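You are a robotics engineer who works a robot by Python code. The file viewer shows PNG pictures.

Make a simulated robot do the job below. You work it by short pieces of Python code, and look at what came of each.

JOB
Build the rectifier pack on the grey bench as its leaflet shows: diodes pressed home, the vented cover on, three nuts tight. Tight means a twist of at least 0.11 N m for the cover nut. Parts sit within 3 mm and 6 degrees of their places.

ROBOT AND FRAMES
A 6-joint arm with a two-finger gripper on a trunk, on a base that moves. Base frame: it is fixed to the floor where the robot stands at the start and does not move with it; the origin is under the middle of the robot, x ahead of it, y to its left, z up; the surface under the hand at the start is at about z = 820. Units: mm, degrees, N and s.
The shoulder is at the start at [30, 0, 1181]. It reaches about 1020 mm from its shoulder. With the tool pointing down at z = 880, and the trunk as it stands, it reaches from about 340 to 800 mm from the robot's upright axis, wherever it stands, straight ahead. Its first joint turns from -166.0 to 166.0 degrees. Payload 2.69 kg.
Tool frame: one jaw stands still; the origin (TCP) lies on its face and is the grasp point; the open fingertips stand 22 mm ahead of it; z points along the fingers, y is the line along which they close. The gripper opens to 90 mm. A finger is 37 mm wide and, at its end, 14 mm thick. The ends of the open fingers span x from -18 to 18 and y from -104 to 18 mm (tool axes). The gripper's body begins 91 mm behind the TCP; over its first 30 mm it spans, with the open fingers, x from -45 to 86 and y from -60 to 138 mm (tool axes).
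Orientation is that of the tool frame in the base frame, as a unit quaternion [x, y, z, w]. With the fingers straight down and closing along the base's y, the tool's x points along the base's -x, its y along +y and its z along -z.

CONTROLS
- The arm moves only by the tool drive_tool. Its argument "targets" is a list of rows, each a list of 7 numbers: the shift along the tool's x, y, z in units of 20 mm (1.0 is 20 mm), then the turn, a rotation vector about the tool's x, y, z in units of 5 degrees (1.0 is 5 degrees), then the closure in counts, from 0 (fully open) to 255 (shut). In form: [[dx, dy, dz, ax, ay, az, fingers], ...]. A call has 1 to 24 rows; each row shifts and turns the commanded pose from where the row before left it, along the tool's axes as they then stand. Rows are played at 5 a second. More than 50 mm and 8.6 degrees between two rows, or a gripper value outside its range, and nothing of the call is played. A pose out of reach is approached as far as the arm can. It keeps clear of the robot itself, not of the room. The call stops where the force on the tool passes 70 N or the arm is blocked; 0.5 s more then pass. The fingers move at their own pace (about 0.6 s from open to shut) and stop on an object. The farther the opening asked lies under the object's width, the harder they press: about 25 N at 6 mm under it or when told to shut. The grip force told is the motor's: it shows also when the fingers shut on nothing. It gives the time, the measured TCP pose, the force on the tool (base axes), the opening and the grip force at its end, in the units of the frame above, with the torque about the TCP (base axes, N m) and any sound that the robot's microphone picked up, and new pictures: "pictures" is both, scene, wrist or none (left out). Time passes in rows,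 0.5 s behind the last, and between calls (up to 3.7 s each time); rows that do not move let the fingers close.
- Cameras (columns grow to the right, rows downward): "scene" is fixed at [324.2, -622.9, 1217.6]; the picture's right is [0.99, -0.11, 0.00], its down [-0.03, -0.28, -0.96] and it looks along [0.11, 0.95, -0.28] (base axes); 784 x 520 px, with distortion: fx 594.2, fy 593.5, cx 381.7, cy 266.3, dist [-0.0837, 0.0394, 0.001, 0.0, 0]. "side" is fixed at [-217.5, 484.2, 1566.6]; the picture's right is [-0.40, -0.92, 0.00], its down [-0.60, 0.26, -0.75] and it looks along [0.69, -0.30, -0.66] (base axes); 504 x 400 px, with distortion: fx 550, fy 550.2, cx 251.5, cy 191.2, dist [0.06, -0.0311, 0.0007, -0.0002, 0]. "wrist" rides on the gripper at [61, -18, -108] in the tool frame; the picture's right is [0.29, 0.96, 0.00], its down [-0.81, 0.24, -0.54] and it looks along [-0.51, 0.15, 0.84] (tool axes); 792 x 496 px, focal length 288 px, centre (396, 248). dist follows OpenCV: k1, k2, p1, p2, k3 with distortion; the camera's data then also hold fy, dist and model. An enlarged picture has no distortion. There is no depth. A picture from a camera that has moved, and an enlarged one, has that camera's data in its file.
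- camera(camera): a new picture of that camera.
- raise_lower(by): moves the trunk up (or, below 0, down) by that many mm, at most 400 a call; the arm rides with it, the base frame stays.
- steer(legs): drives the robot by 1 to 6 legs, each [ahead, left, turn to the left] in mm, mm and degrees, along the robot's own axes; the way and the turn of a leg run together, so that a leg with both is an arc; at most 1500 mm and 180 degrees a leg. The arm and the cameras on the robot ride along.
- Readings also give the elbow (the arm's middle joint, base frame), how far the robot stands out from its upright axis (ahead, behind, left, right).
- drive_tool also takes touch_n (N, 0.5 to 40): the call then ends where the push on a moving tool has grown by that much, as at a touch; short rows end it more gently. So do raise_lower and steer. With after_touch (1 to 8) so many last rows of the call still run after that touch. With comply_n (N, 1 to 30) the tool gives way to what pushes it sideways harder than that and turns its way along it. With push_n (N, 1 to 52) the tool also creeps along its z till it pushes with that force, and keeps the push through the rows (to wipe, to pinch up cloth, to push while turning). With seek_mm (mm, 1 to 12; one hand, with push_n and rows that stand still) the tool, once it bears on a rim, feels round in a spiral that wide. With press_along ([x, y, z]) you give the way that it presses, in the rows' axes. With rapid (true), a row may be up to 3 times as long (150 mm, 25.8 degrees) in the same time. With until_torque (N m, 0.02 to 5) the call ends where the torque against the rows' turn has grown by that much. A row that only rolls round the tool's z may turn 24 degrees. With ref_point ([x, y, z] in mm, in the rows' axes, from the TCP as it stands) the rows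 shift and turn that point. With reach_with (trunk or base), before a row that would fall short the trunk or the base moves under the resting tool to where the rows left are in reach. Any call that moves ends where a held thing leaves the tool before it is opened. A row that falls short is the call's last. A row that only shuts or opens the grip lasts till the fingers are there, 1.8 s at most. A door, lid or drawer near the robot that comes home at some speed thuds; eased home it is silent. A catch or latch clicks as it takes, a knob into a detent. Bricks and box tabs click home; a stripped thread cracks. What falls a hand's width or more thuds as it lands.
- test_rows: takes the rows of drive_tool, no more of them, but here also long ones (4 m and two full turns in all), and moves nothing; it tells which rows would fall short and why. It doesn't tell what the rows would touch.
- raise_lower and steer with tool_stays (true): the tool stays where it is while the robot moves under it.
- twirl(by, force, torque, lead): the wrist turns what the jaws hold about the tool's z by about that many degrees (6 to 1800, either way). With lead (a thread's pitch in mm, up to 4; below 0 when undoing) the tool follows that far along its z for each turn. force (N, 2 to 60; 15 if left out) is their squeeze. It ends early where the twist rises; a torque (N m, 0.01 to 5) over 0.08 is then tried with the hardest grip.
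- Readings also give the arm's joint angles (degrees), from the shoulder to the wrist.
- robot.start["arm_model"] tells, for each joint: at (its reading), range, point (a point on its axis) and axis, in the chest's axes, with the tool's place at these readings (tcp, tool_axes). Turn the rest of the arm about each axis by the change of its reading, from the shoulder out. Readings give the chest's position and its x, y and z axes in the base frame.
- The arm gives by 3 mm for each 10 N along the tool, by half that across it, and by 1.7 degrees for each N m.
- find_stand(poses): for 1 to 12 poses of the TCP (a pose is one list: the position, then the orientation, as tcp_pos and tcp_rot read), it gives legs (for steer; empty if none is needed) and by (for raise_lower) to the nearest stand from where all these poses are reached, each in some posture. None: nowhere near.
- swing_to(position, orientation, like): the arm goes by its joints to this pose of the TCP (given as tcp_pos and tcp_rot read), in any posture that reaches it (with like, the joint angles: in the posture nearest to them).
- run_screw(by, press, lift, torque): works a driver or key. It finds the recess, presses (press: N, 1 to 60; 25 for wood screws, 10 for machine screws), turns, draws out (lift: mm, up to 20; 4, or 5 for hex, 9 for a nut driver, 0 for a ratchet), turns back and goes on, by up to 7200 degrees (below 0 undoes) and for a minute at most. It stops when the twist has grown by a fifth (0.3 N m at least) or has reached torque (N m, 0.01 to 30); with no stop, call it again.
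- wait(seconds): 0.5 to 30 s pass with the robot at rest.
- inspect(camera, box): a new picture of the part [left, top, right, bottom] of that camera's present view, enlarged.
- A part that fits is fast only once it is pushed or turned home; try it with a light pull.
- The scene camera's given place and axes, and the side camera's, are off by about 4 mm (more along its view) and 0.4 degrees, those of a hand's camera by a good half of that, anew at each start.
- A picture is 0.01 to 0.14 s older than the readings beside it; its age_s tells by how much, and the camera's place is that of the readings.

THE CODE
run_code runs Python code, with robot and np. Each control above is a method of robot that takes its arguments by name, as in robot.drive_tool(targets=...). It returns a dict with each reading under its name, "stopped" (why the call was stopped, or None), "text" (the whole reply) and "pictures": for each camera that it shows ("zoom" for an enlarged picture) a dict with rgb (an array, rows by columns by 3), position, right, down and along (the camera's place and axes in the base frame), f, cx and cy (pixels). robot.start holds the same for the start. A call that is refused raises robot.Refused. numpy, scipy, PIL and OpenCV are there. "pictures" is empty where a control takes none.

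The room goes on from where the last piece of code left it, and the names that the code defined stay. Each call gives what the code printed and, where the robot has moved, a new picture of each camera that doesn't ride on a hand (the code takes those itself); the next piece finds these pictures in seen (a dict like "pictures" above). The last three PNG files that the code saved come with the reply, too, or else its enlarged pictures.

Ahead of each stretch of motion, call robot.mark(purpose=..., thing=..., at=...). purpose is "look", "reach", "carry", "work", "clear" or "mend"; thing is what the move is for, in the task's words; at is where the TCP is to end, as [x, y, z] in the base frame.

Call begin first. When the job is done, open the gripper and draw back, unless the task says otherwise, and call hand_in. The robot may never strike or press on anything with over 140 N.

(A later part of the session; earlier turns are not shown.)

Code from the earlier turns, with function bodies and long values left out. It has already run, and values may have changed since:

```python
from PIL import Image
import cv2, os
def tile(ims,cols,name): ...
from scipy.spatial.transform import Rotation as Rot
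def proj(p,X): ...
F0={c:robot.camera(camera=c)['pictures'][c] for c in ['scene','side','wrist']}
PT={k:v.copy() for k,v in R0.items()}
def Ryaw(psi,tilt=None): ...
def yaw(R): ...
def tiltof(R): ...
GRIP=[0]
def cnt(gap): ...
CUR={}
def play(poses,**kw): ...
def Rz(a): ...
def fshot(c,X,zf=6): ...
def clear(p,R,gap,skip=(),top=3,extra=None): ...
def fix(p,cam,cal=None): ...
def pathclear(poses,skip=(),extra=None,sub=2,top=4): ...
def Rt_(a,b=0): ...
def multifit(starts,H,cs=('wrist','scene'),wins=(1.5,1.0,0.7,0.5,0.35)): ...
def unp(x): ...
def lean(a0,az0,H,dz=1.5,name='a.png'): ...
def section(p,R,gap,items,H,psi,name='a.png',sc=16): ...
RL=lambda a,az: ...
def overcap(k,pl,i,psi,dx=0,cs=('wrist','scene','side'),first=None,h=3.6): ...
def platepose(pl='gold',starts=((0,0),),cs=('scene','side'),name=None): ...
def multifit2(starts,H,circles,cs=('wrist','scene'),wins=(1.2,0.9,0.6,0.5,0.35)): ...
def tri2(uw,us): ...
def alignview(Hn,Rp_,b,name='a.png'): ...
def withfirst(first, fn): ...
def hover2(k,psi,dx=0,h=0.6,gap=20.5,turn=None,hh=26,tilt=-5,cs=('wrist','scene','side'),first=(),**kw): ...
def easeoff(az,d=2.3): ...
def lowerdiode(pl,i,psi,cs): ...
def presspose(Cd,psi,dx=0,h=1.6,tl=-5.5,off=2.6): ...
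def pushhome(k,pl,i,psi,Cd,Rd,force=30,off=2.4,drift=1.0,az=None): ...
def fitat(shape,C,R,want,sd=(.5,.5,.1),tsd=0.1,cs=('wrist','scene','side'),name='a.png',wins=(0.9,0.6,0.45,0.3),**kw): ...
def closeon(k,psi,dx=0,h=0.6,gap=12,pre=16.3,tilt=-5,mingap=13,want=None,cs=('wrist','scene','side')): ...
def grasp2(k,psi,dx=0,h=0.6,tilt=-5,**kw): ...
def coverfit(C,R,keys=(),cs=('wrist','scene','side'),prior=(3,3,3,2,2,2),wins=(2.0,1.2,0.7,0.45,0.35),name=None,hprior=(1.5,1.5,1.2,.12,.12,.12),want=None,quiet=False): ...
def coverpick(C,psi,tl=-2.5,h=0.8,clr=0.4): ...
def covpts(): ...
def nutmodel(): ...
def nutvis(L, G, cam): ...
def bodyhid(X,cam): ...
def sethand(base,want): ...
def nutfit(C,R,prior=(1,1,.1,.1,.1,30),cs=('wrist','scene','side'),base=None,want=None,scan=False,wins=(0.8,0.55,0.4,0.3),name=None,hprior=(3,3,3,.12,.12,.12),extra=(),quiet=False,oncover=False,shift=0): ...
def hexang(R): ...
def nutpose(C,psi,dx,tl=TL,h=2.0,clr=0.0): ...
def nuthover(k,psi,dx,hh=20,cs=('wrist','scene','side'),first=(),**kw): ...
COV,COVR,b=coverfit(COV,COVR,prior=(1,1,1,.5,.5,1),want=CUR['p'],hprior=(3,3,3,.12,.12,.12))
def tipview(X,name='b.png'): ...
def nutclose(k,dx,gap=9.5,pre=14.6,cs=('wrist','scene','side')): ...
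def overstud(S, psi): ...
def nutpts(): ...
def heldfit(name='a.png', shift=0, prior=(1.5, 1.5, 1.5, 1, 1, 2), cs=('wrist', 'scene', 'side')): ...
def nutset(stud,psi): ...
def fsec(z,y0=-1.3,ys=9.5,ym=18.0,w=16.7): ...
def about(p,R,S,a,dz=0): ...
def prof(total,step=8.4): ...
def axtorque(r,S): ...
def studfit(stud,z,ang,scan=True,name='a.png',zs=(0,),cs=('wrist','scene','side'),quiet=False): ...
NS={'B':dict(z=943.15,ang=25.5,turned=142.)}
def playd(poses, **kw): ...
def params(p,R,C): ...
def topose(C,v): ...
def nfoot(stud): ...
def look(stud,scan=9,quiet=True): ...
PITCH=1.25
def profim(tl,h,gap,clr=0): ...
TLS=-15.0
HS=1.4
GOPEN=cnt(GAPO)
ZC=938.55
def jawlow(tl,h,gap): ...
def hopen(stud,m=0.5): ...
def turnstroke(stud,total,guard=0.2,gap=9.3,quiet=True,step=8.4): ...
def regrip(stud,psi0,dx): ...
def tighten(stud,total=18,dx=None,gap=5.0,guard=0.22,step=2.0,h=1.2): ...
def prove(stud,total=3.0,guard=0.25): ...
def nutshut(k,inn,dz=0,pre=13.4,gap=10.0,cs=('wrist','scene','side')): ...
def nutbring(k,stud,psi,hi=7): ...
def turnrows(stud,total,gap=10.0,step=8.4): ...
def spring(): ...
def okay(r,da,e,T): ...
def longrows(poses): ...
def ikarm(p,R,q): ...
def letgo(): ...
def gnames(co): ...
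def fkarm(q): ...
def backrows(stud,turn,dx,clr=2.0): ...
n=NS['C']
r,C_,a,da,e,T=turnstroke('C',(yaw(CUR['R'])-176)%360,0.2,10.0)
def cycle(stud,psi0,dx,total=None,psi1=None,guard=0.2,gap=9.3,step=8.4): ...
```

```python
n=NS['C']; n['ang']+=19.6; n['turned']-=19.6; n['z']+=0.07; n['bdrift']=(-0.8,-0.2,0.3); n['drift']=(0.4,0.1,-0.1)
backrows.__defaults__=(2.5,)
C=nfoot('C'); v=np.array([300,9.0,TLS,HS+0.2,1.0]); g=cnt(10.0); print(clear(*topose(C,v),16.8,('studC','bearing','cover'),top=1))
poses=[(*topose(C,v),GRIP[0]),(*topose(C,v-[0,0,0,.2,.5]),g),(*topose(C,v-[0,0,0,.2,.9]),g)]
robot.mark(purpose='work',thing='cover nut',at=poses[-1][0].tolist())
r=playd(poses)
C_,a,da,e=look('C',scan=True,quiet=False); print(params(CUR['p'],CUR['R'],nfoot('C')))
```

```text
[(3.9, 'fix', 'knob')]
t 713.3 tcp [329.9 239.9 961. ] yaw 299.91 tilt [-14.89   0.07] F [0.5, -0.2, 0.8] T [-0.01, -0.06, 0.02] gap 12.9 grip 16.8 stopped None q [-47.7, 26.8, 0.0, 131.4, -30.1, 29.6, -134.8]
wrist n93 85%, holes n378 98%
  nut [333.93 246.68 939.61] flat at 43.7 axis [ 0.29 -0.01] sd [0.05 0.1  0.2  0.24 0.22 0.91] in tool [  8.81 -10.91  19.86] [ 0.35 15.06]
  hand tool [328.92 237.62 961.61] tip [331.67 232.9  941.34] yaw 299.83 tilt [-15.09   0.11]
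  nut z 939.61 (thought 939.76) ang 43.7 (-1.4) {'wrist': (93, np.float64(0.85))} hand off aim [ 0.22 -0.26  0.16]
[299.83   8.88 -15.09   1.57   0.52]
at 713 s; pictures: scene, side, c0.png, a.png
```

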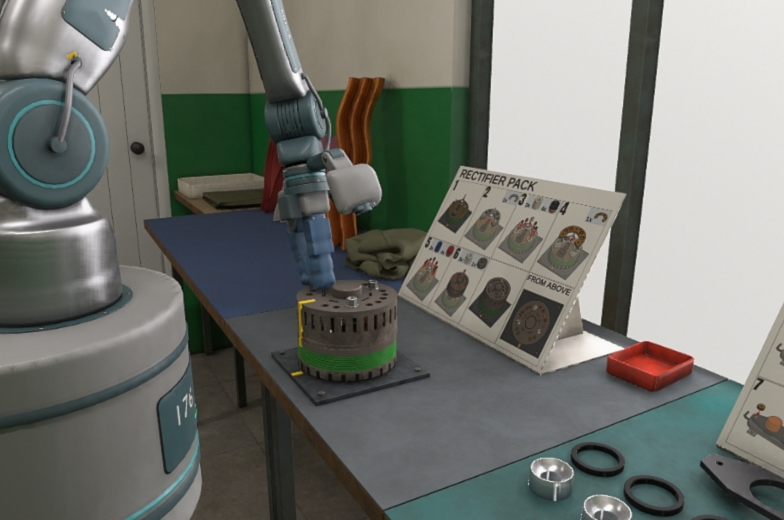

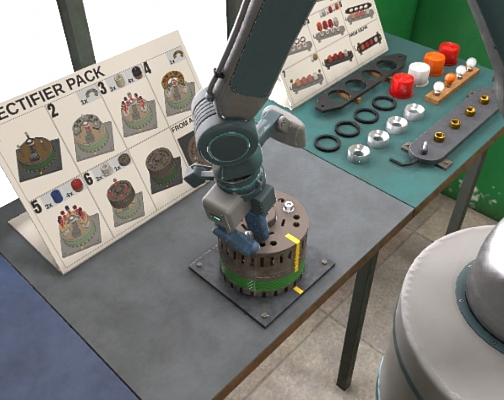

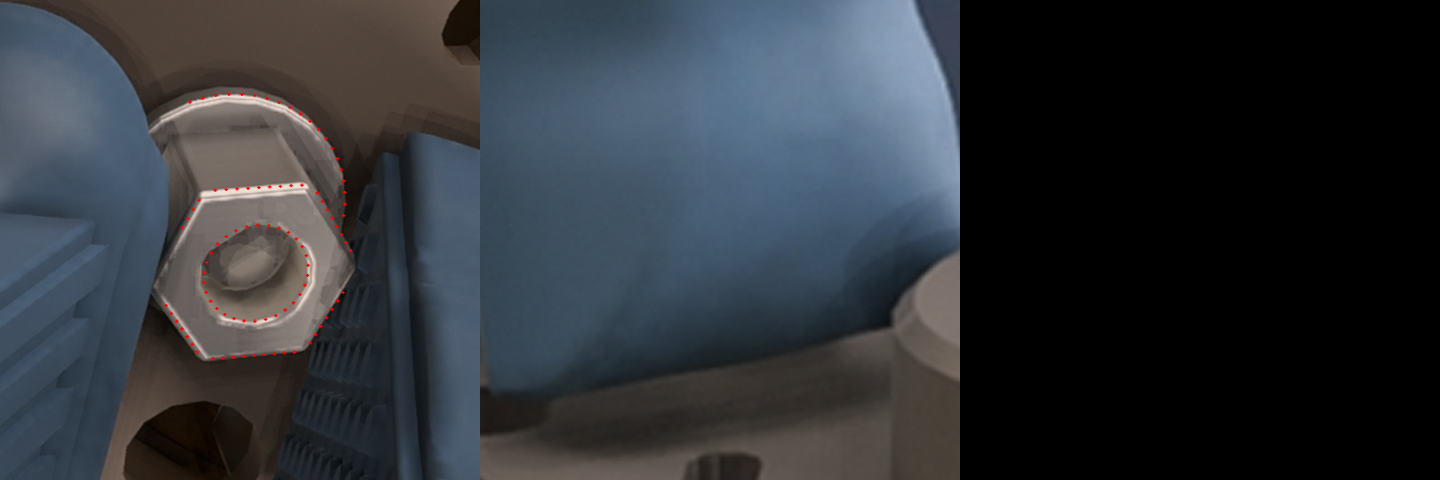

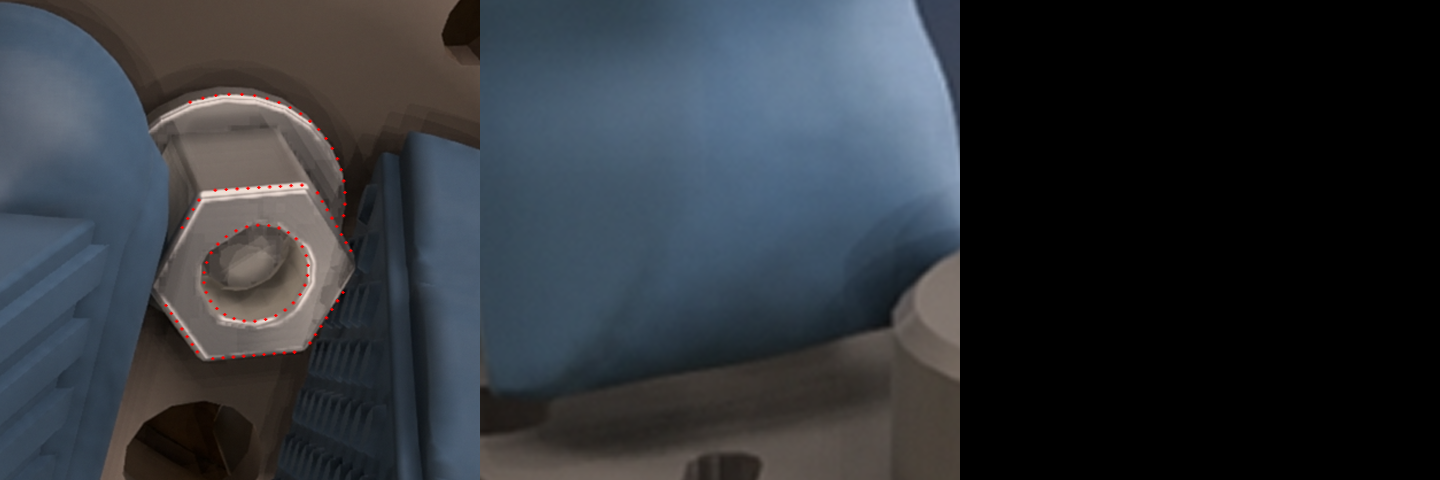

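```python
n['ang']-=1.4; n['turned']+=1.4
look.__defaults__=(24,True)
def turnstroke(stud,total,guard=0.2,gap=9.3,quiet=True,step=8.4):
    n=NS[stud]; y0=yaw(CUR['R']); pre=(y0-30-n['ang']+30)%60-30   # closing brings the nut's flats to the pad
    poses=turnrows(stud,total,gap,step); robot.mark(purpose='work',thing='cover nut',at=poses[-1][0].tolist())
    r=playd(poses,until_torque=guard)
    if r['stopped']:
        yr=yaw(Rot.from_quat(r['tcp_rot']).as_matrix()); j=int(np.argmin([abs((yaw(Q)-yr+180)%360-180) for q,Q,g in poses])); CUR.update(p=poses[j][0],R=poses[j][1])
    done=(y0-yaw(Rot.from_quat(r['tcp_rot']).as_matrix())+100)%360-100-pre
    n['ang']-=done; n['turned']+=done; n['z']=max(ZC,n['z']-done/360*PITCH)
    C,a,da,e=look(stud,quiet=quiet,scan=True); T=axtorque(r,C); print('  turned %.0f, axis torque %.3f'%(n['turned'],T),params(CUR['p'],CUR['R'],nfoot(stud))); return r,C,a,da,e,T
r,C_,a,da,e,T=turnstroke('C',126,0.2,10.0); print(NS['C'])
```

```text
t 716.9 tcp [331.8 255.5 961.4] yaw 173.85 tilt [-15.   -0.5] F [3.3, 1.5, 0.1] T [0.08, 0.04, 0.06] gap 11.8 grip 11.5 stopped None q [-34.4, 29.9, 0.0, 124.3, 16.5, 38.1, -63.6]
  nut z 939.06 (thought 939.28) ang 24.7 (+0.9) {'wrist': (90, np.float64(0.93)), 'scene': (100, np.float64(0.59))} hand off aim [-0.55  0.52  0.82]
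  turned 1201, axis torque 0.022 [173.95   9.71 -15.18   2.17   0.51]
{'z': np.float64(939.279102043018), 'ang': np.float64(-1176.1488541751437), 'turned': np.float64(1200.6488541751437), 'dx': 8.6, 'drift': (0.4, 0.1, -0.1), 'bdrift': (-0.8, -0.2, 0.3)}
at 717 s; pictures: scene, side, c0.png, a.png
```

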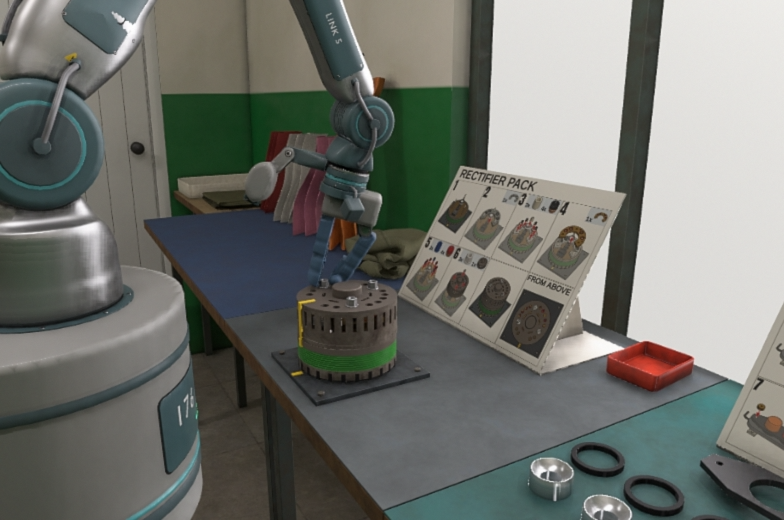

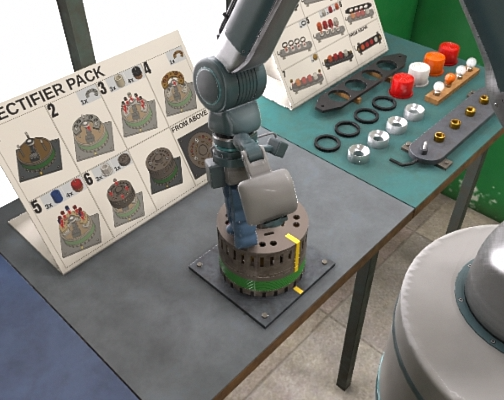

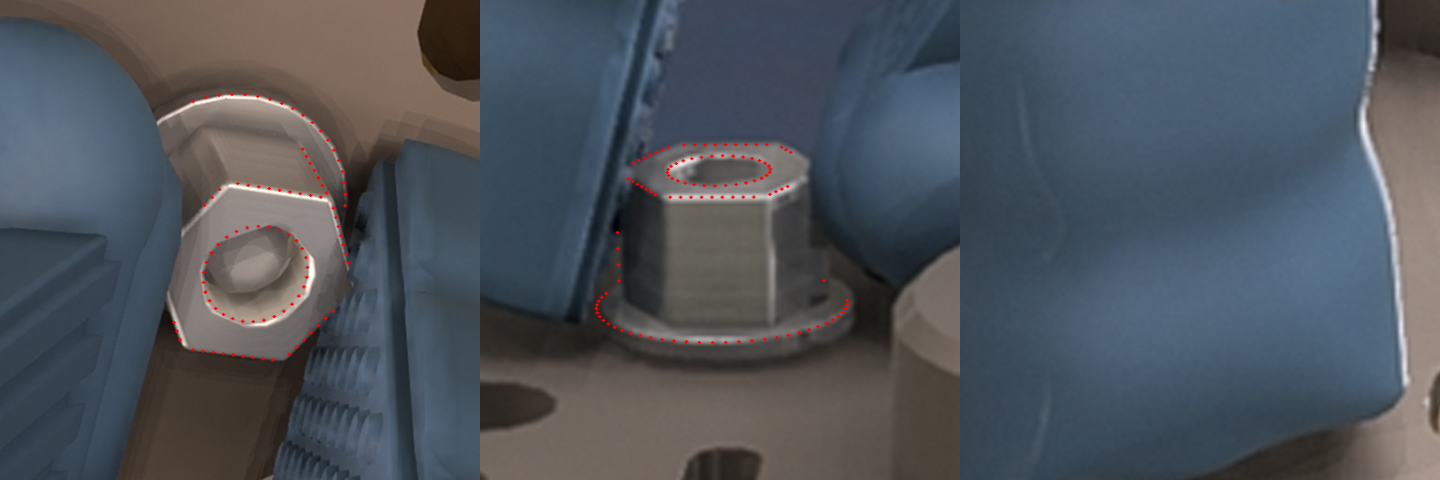

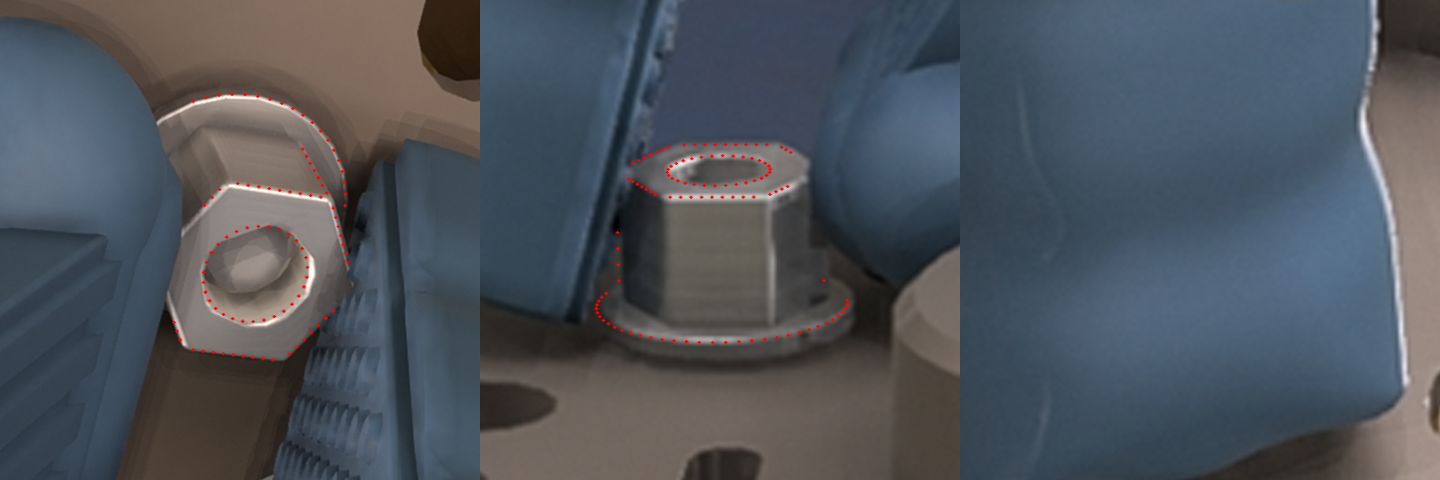

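```python
for i in range(2):
    spring(); r,C_,a,da,e,T=cycle('C',296,8.8,psi1=176,gap=10.0,guard=0.2 if i==0 else 0.12,step=8.4 if i==0 else 6.5)
    if not okay(r,da,e,T): break
print(NS['C'])
```

```text
t 721.5 tcp [327.3 239.  961.3] yaw 294.27 tilt [-15.1   -0.31] F [-0.2, -0.9, -0.1] T [-0.01, 0.0, 0.02] gap 16.5 grip 0.0 stopped None q [-47.3, 27.1, 0.0, 130.3, -26.9, 31.6, -132.8]
  nut z 939.27 (thought 939.28) ang 27.2 (+3.4) {'wrist': (105, np.float64(0.91)), 'side': (47, np.float64(0.55))} hand off aim [0.16 0.14 0.65]
t 725.6 tcp [330.8 256.1 959.1] yaw 175.78 tilt [-14.88  -0.18] F [1.3, 4.5, -0.4] T [0.02, 0.0, 0.05] gap 11.9 grip 12.3 stopped None q [-34.8, 30.2, 0.0, 124.1, 15.2, 38.1, -64.0]
  nut z 938.64 (thought 938.86) ang 26.1 (+0.3) {'wrist': (93, np.float64(0.91)), 'scene': (88, np.float64(0.61))} hand off aim [-0.86  0.27 -0.38]
  turned 1319, axis torque 0.017 [175.97   8.96 -14.79   0.91   0.43]
t 730.3 tcp [328.7 238.4 962.1] yaw 295.71 tilt [-14.9    0.25] F [0.2, -0.1, 0.5] T [0.0, 0.01, 0.0] gap 16.8 grip 0.1 stopped None q [-47.3, 26.9, 0.0, 131.0, -28.4, 30.4, -132.8]
  nut z 938.81 (thought 938.86) ang 26.5 (+0.7) {'wrist': (107, np.float64(0.94))} hand off aim [ 0.26 -0.49 -0.19]
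t 735.6 tcp [331.3 256.2 960.5] yaw 175.81 tilt [-14.88   0.14] F [4.2, 0.0, 0.1] T [-0.01, -0.02, 0.1] gap 11.6 grip 9.7 stopped None q [-34.9, 30.2, 0.0, 123.9, 14.9, 38.4, -63.7]
  nut z 938.21 (thought 938.55) ang 27.5 (+1.7) {'wrist': (91, np.float64(0.93)), 'scene': (99, np.float64(0.62))} hand off aim [-0.66  0.26  0.88]
  turned 1439, axis torque 0.063 [176.     8.91 -14.92   2.18   0.58]
{'z': 938.55, 'ang': np.float64(-1414.187617170706), 'turned': np.float64(1438.687617170706), 'dx': 8.6, 'drift': (0.4, 0.1, -0.1), 'bdrift': (-0.8, -0.2, 0.3)}
at 736 s; pictures: scene, side, c0.png, a.png
```

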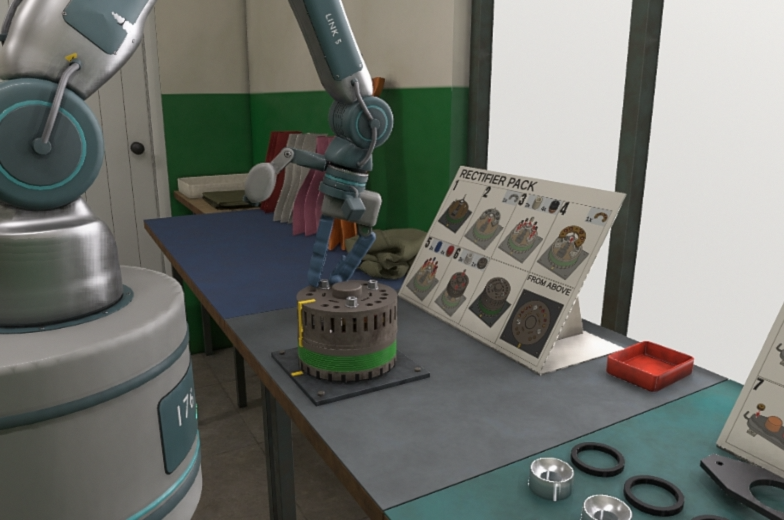

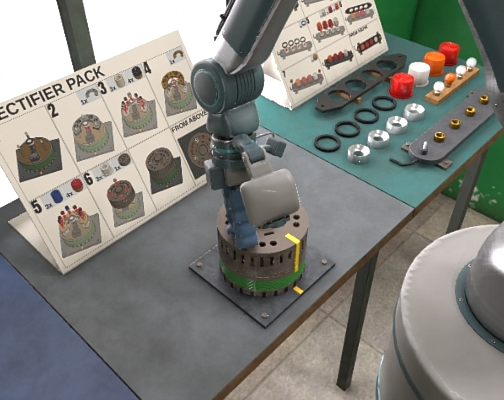

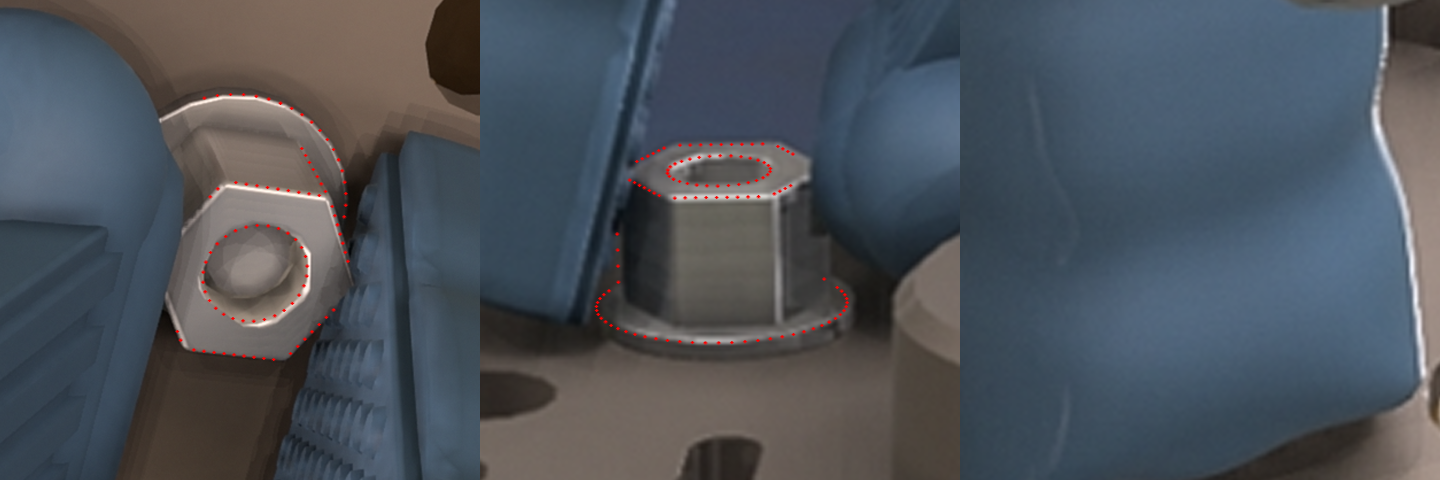

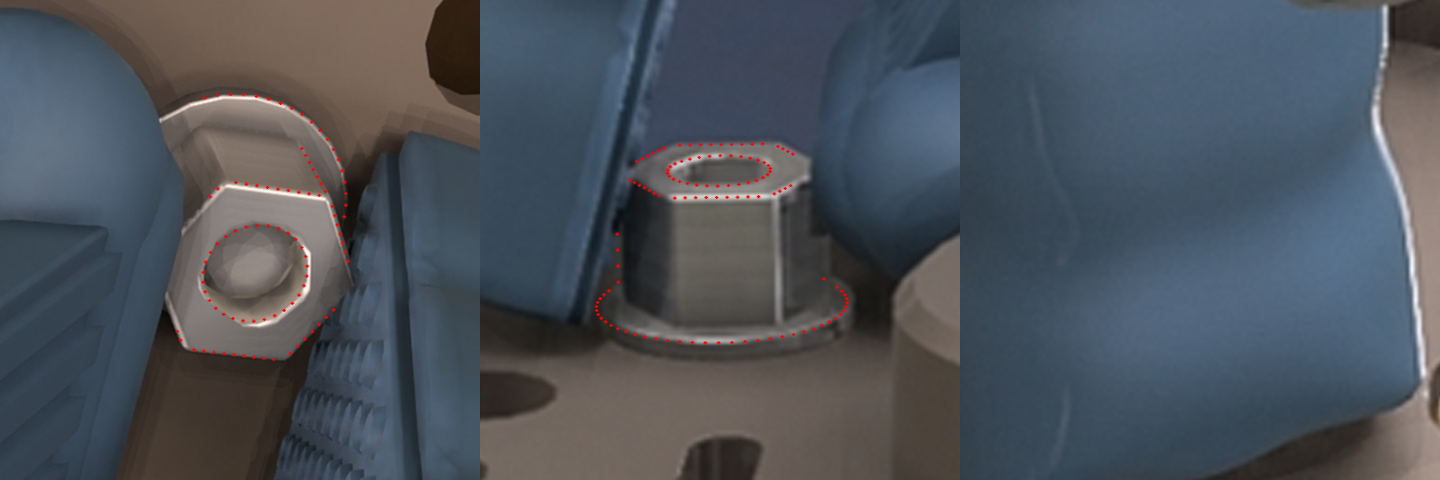

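```python
n=NS['C']; n['ang']+=1.2; n['turned']-=1.2
for psi in (237,220,202): print(psi,clear(*topose(nfoot('C'),[psi,4,TLS,2,2.5]),16.5,('studC','bearing','cover'),top=1))
spring(); r=regrip('C',237,4.0)
r=tighten('C',total=34,dx=4.0,h=1.2,guard=0.2)
```

```text
237 [(13.0, 'fix', 'knob')]
220 [(12.7, 'jaw', 'knob')]
202 [(6.6, 'jaw', 'knob')]
t 739.4 tcp [328.2 244.1 961.4] yaw 237.22 tilt [-15.16  -0.21] F [0.4, 0.2, -0.2] T [-0.01, -0.04, 0.0] gap 16.7 grip 0.1 stopped None q [-41.8, 30.5, 0.0, 123.1, -5.8, 41.1, -100.5]
  nut z 938.92 (thought 938.55) ang 28.2 (+1.2) {'wrist': (106, np.float64(0.85)), 'scene': (11, np.float64(0.73)), 'side': (55, np.float64(0.31))} hand off aim [-0.12 -0.35 -0.12]
[237.25   4.34 -15.08   2.98   3.17]
t 744.5 tcp [330.  248.3 959.5] yaw 204.17 tilt [-15.22   0.4 ] F [-3.5, -0.8, 4.0] T [0.03, -0.01, 0.26] gap 11.8 grip 24.2 stopped None q [-37.7, 31.1, 0.0, 122.1, 4.8, 41.5, -80.6]
  nut z 938.25 (thought 938.55) ang 2.2 (-9.0) {'wrist': (81, np.float64(0.86)), 'scene': (34, np.float64(0.56))} hand off aim [-0.07 -0.39  0.49]
  hand turned 33.8, nut 26.0, axis torque 0.268 [204.42   3.58 -15.24   1.71   0.39]
at 744 s; pictures: scene, side, c0.png, a.png
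```

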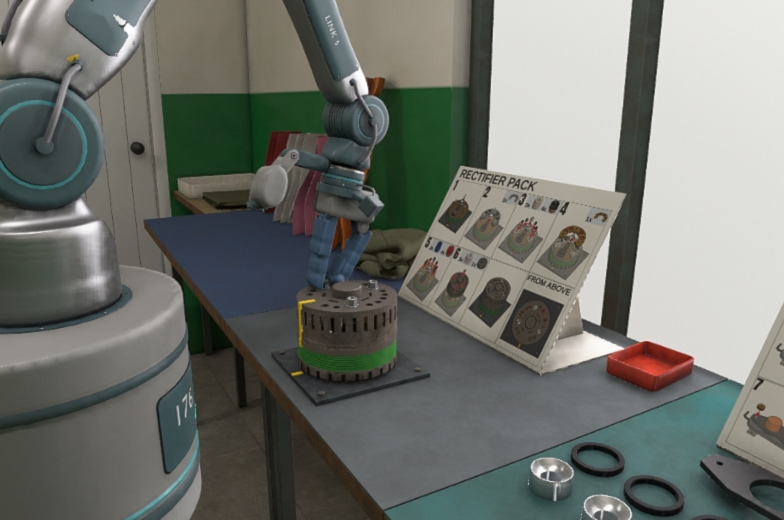

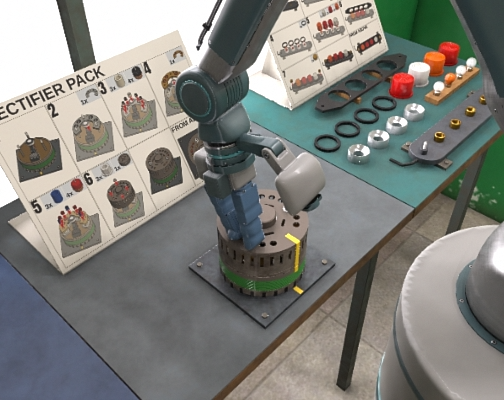

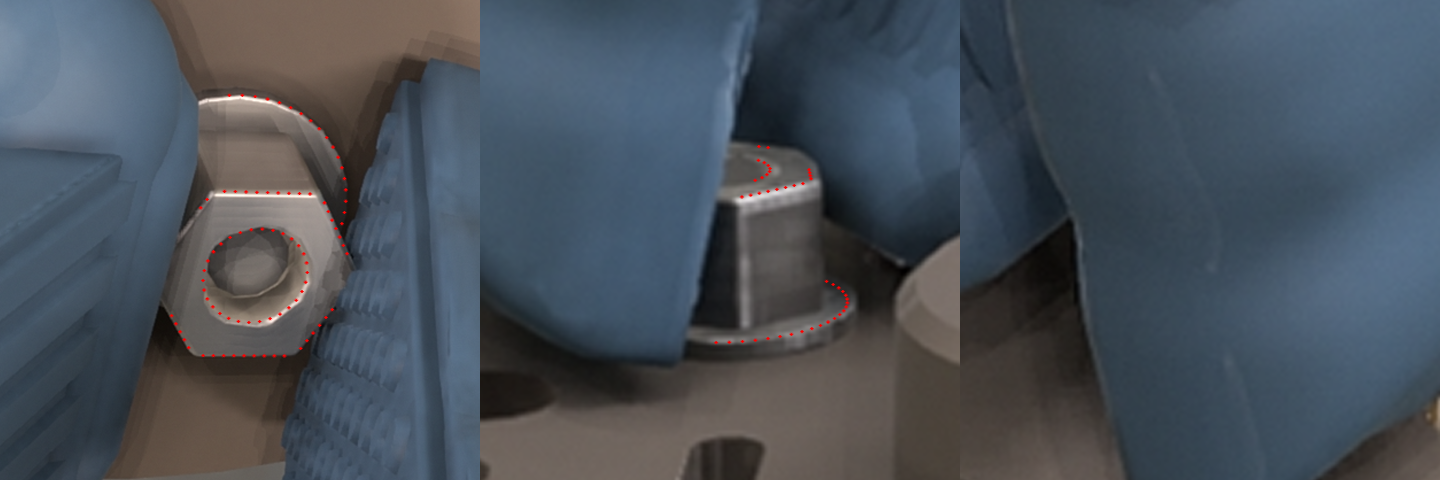

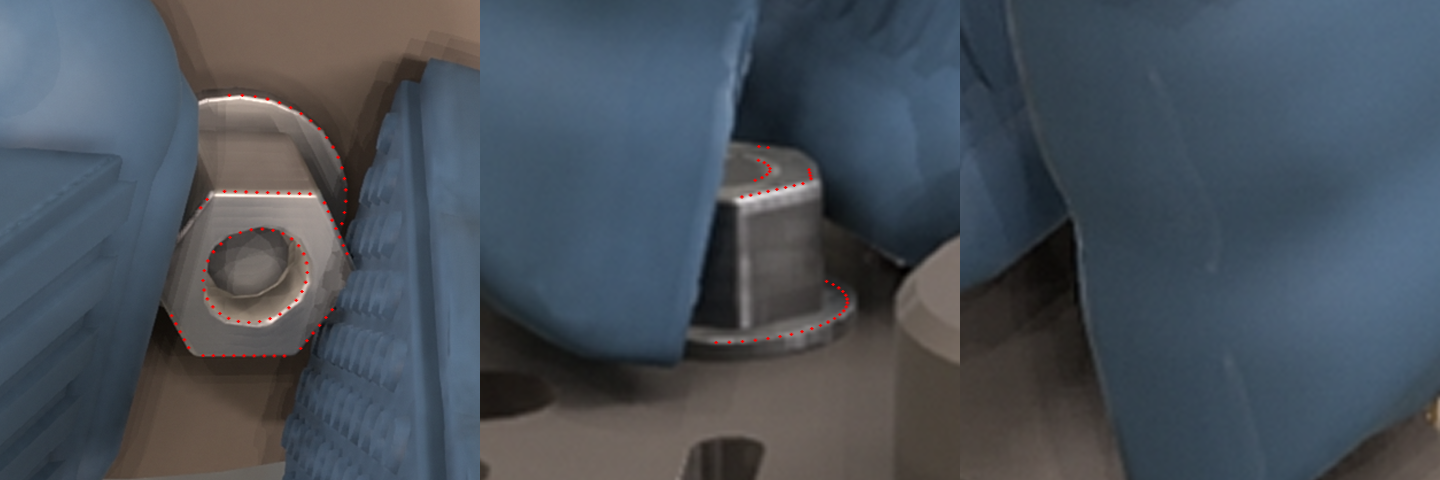

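```python
poses=letgo(); p,Rt0=poses[-1][0],poses[-1][1]; y0=yaw(Rt0); tl0=tiltof(Rt0)[0]
for s_,g_ in zip([.12,.28,.47,.66,.82,.94,1.0],[17.3,17.3,35,55,75,90.4,90.4]):
    poses.append((p+np.array([-5*s_,25*s_**2,105*s_]),Ryaw(y0,(tl0*(1-s_),0,0)),cnt(g_)))
cl=[clear(q,Q,90.4-0.351*poses[min(i+1,len(poses)-1)][2],(),top=1)[0] for i,(q,Q,g) in enumerate(poses)]; print(cl)
assert min(c[0] for c in cl[4:])>8
robot.mark(purpose='clear',thing='cover nut',at=poses[-1][0].tolist())
r=play(poses)
w=robot.camera(camera='wrist')['pictures']['wrist']; Image.fromarray(w['rgb']).save('a.png')
ims=[]
for c in ('scene','side'):
    z=fshot(c,COV-[0,0,15],4); ims.append(cv2.resize(z['rgb'],(784,560)))
tile(ims,2,'b.png')
```

```text
[(-0.6, 'jaw', 'cover'), (0.3, 'jaw', 'cover'), (3.7, 'jaw', 'cover'), (10.0, 'jaw', 'knob'), (19.0, 'jaw', 'knob'), (32.8, 'jaw', 'knob'), (55.0, 'jaw', 'nutA'), (75.7, 'fix', 'studC'), (92.4, 'fix', 'studC'), (105.1, 'fix', 'studC'), (111.6, 'fix', 'studC')]
t 748.1 tcp [ 323.6  272.9 1076.5] yaw 203.83 tilt [0.41 0.  ] F [-0.5, 0.5, -0.5] T [0.02, 0.02, 0.02] gap 89.9 grip 0.1 stopped None q [-43.0, 11.4, 0.0, 127.2, -0.1, 41.0, -70.7]
at 748 s; pictures: scene, side, a.png, b.png
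```

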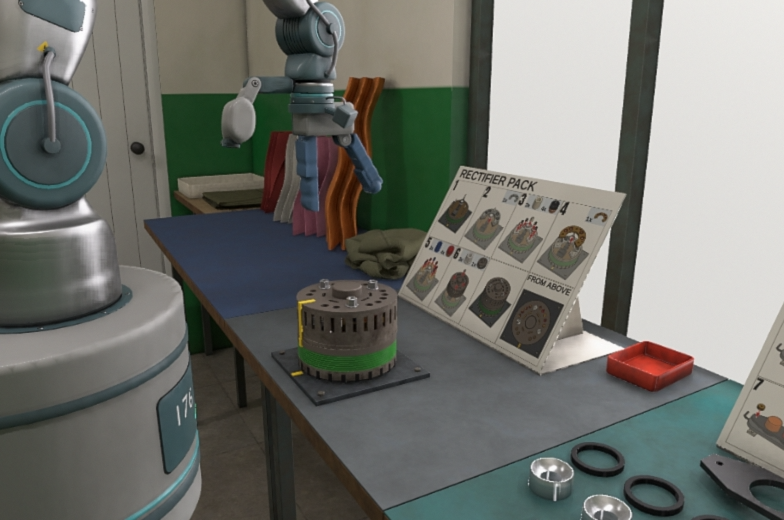

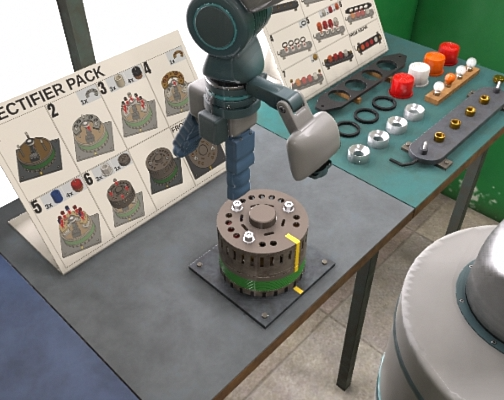

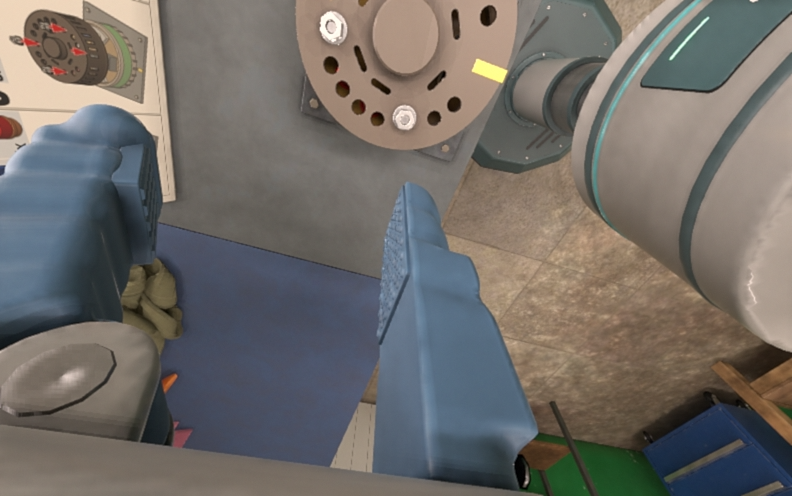

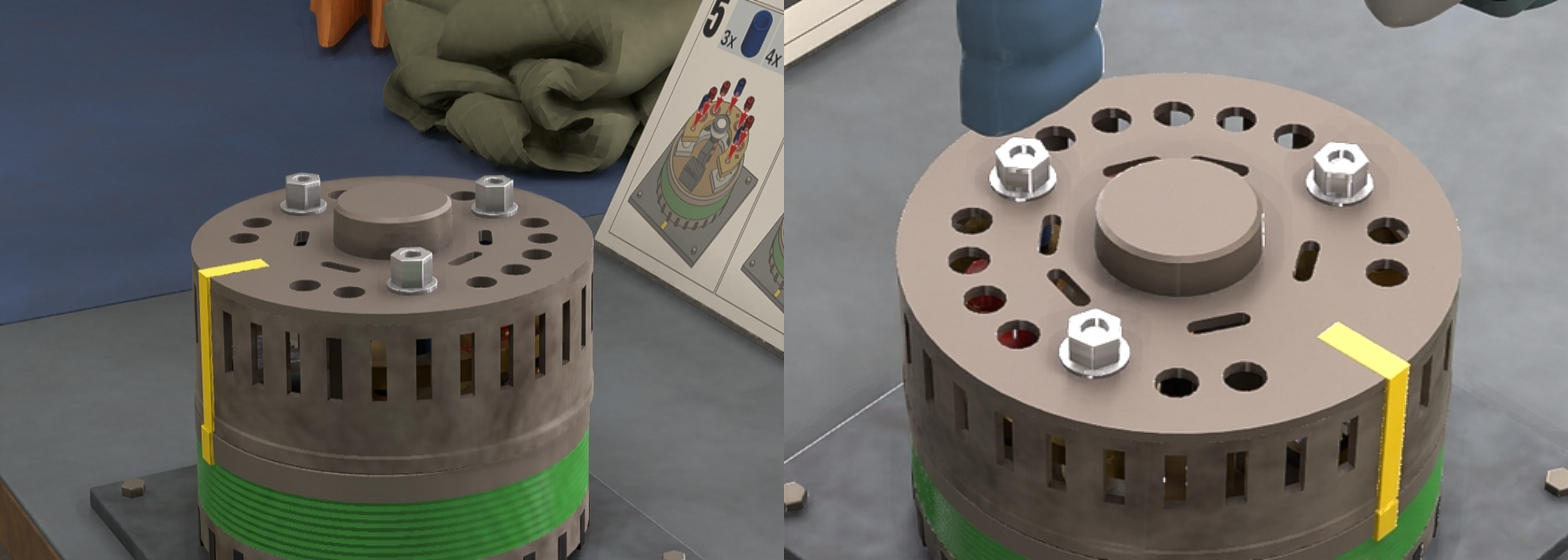

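```python
ims=[]
for s_ in 'ABC':
    X=np.r_[PT['stud'+s_][:2],ZC+5]
    z=fshot('scene',X,6); qq=fix(z,'scene'); u_,v_=proj(qq,X)[0]; up=480/(34*z['pxmm'])
    ims.append(cv2.warpAffine(z['rgb'],np.float32([[up,0,240-u_*up],[0,up,240-v_*up]]),(480,480),flags=cv2.INTER_CUBIC))
tile(ims,3,'a.png')
keep=dict(CUR)
for s_ in 'ABC':
    try:
        C,R=nutfit(np.r_[PT['stud'+s_][:2],ZC],Rz(NS[s_]['ang']),prior=(.3,.3,1,1,1,5),want=CUR['p'],cs=('scene','side'),oncover=True,scan=True,quiet=True)
        print(s_,C,'flat %.1f (left at %.1f)'%(hexang(R)%60,NS[s_]['ang']%60),CUR['inl'])
    except Exception as ex: print(s_,ex)
now={c:robot.camera(camera=c)['pictures'][c]['rgb'] for c in ('scene','side')}
st=robot.start['pictures']
tile([cv2.resize(x,(784,540)) for x in (st['scene']['rgb'],now['scene'],st['side']['rgb'] if 'side' in st else F0['side']['rgb'],now['side'])],2,'b.png')
```

```text
A [407.83 235.23 938.54] flat 27.5 (left at 27.4) {'scene': (136, np.float64(0.6691176470588235)), 'side': (126, np.float64(0.8174603174603174))}
B [371.13 157.82 938.54] flat 27.8 (left at 27.8) {'scene': (137, np.float64(0.7591240875912408)), 'side': (128, np.float64(0.859375))}
C [334.36 246.14 938.52] flat 3.0 (left at 2.2) {'scene': (125, np.float64(0.704)), 'side': (115, np.float64(0.8782608695652174))}
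at 748 s; pictures: a.png, b.png
```

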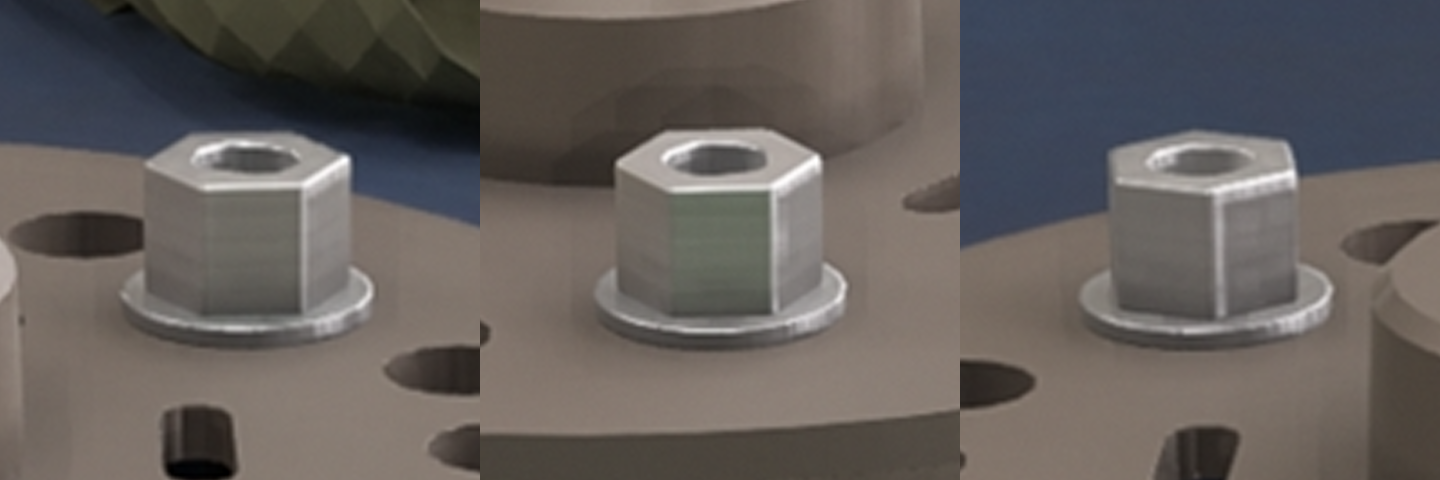

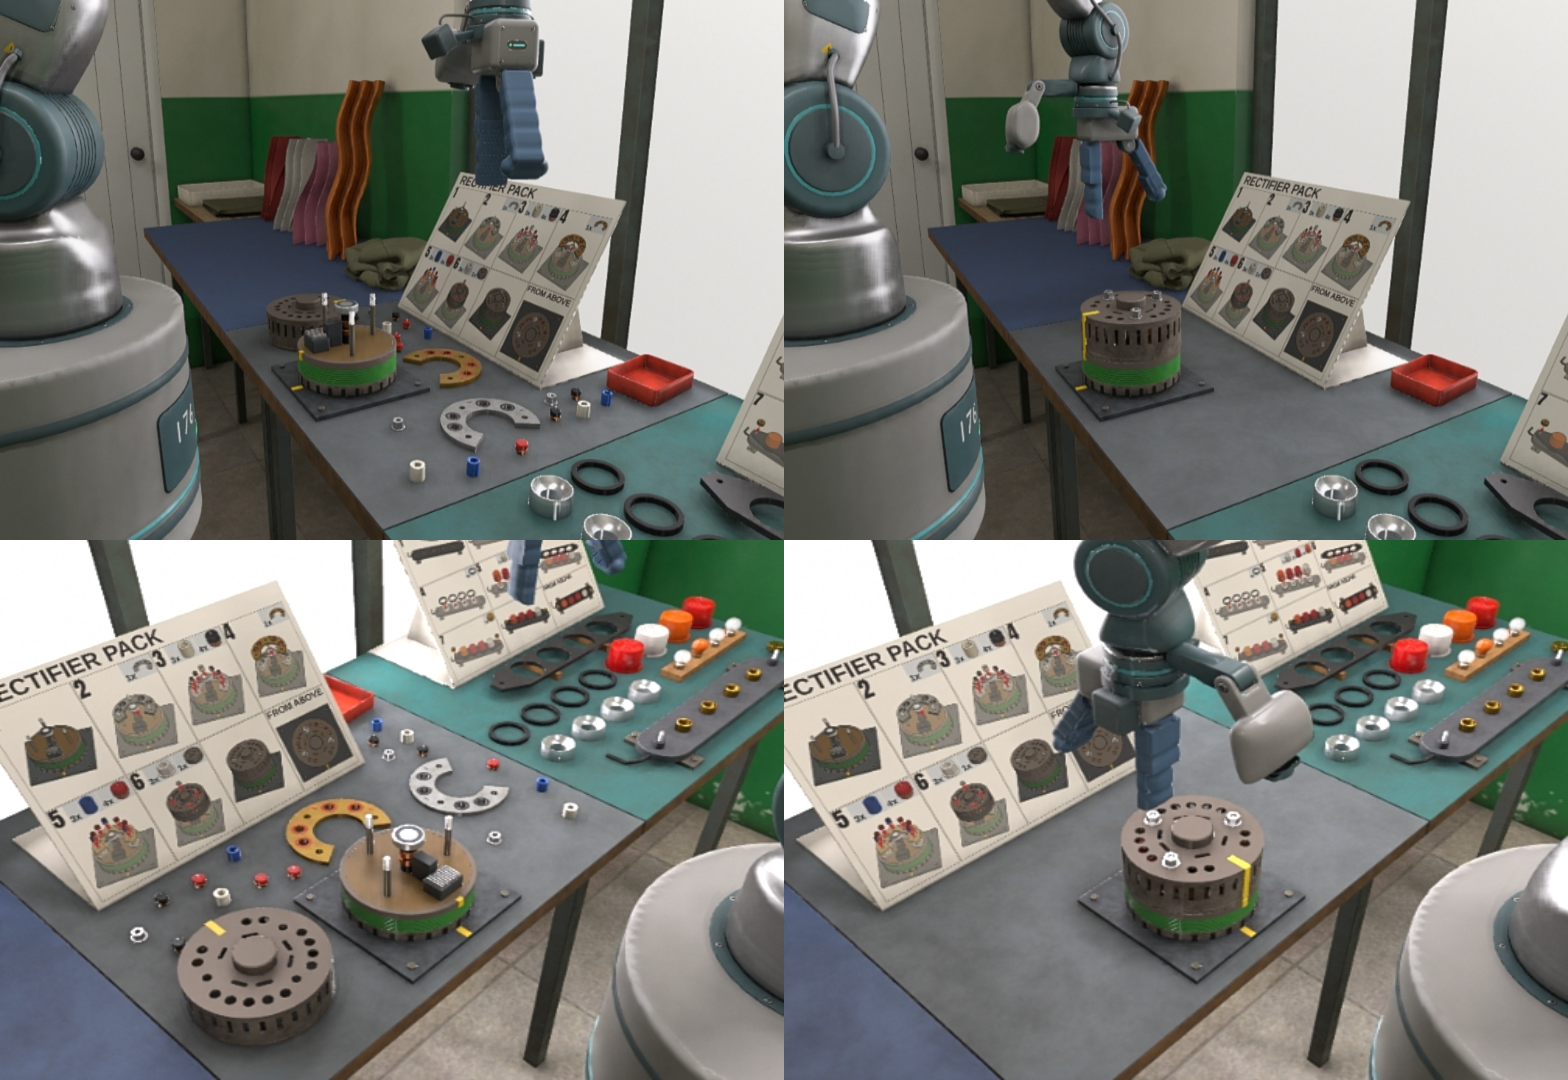

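Request:
hand_in()

```text
Handed in.
```

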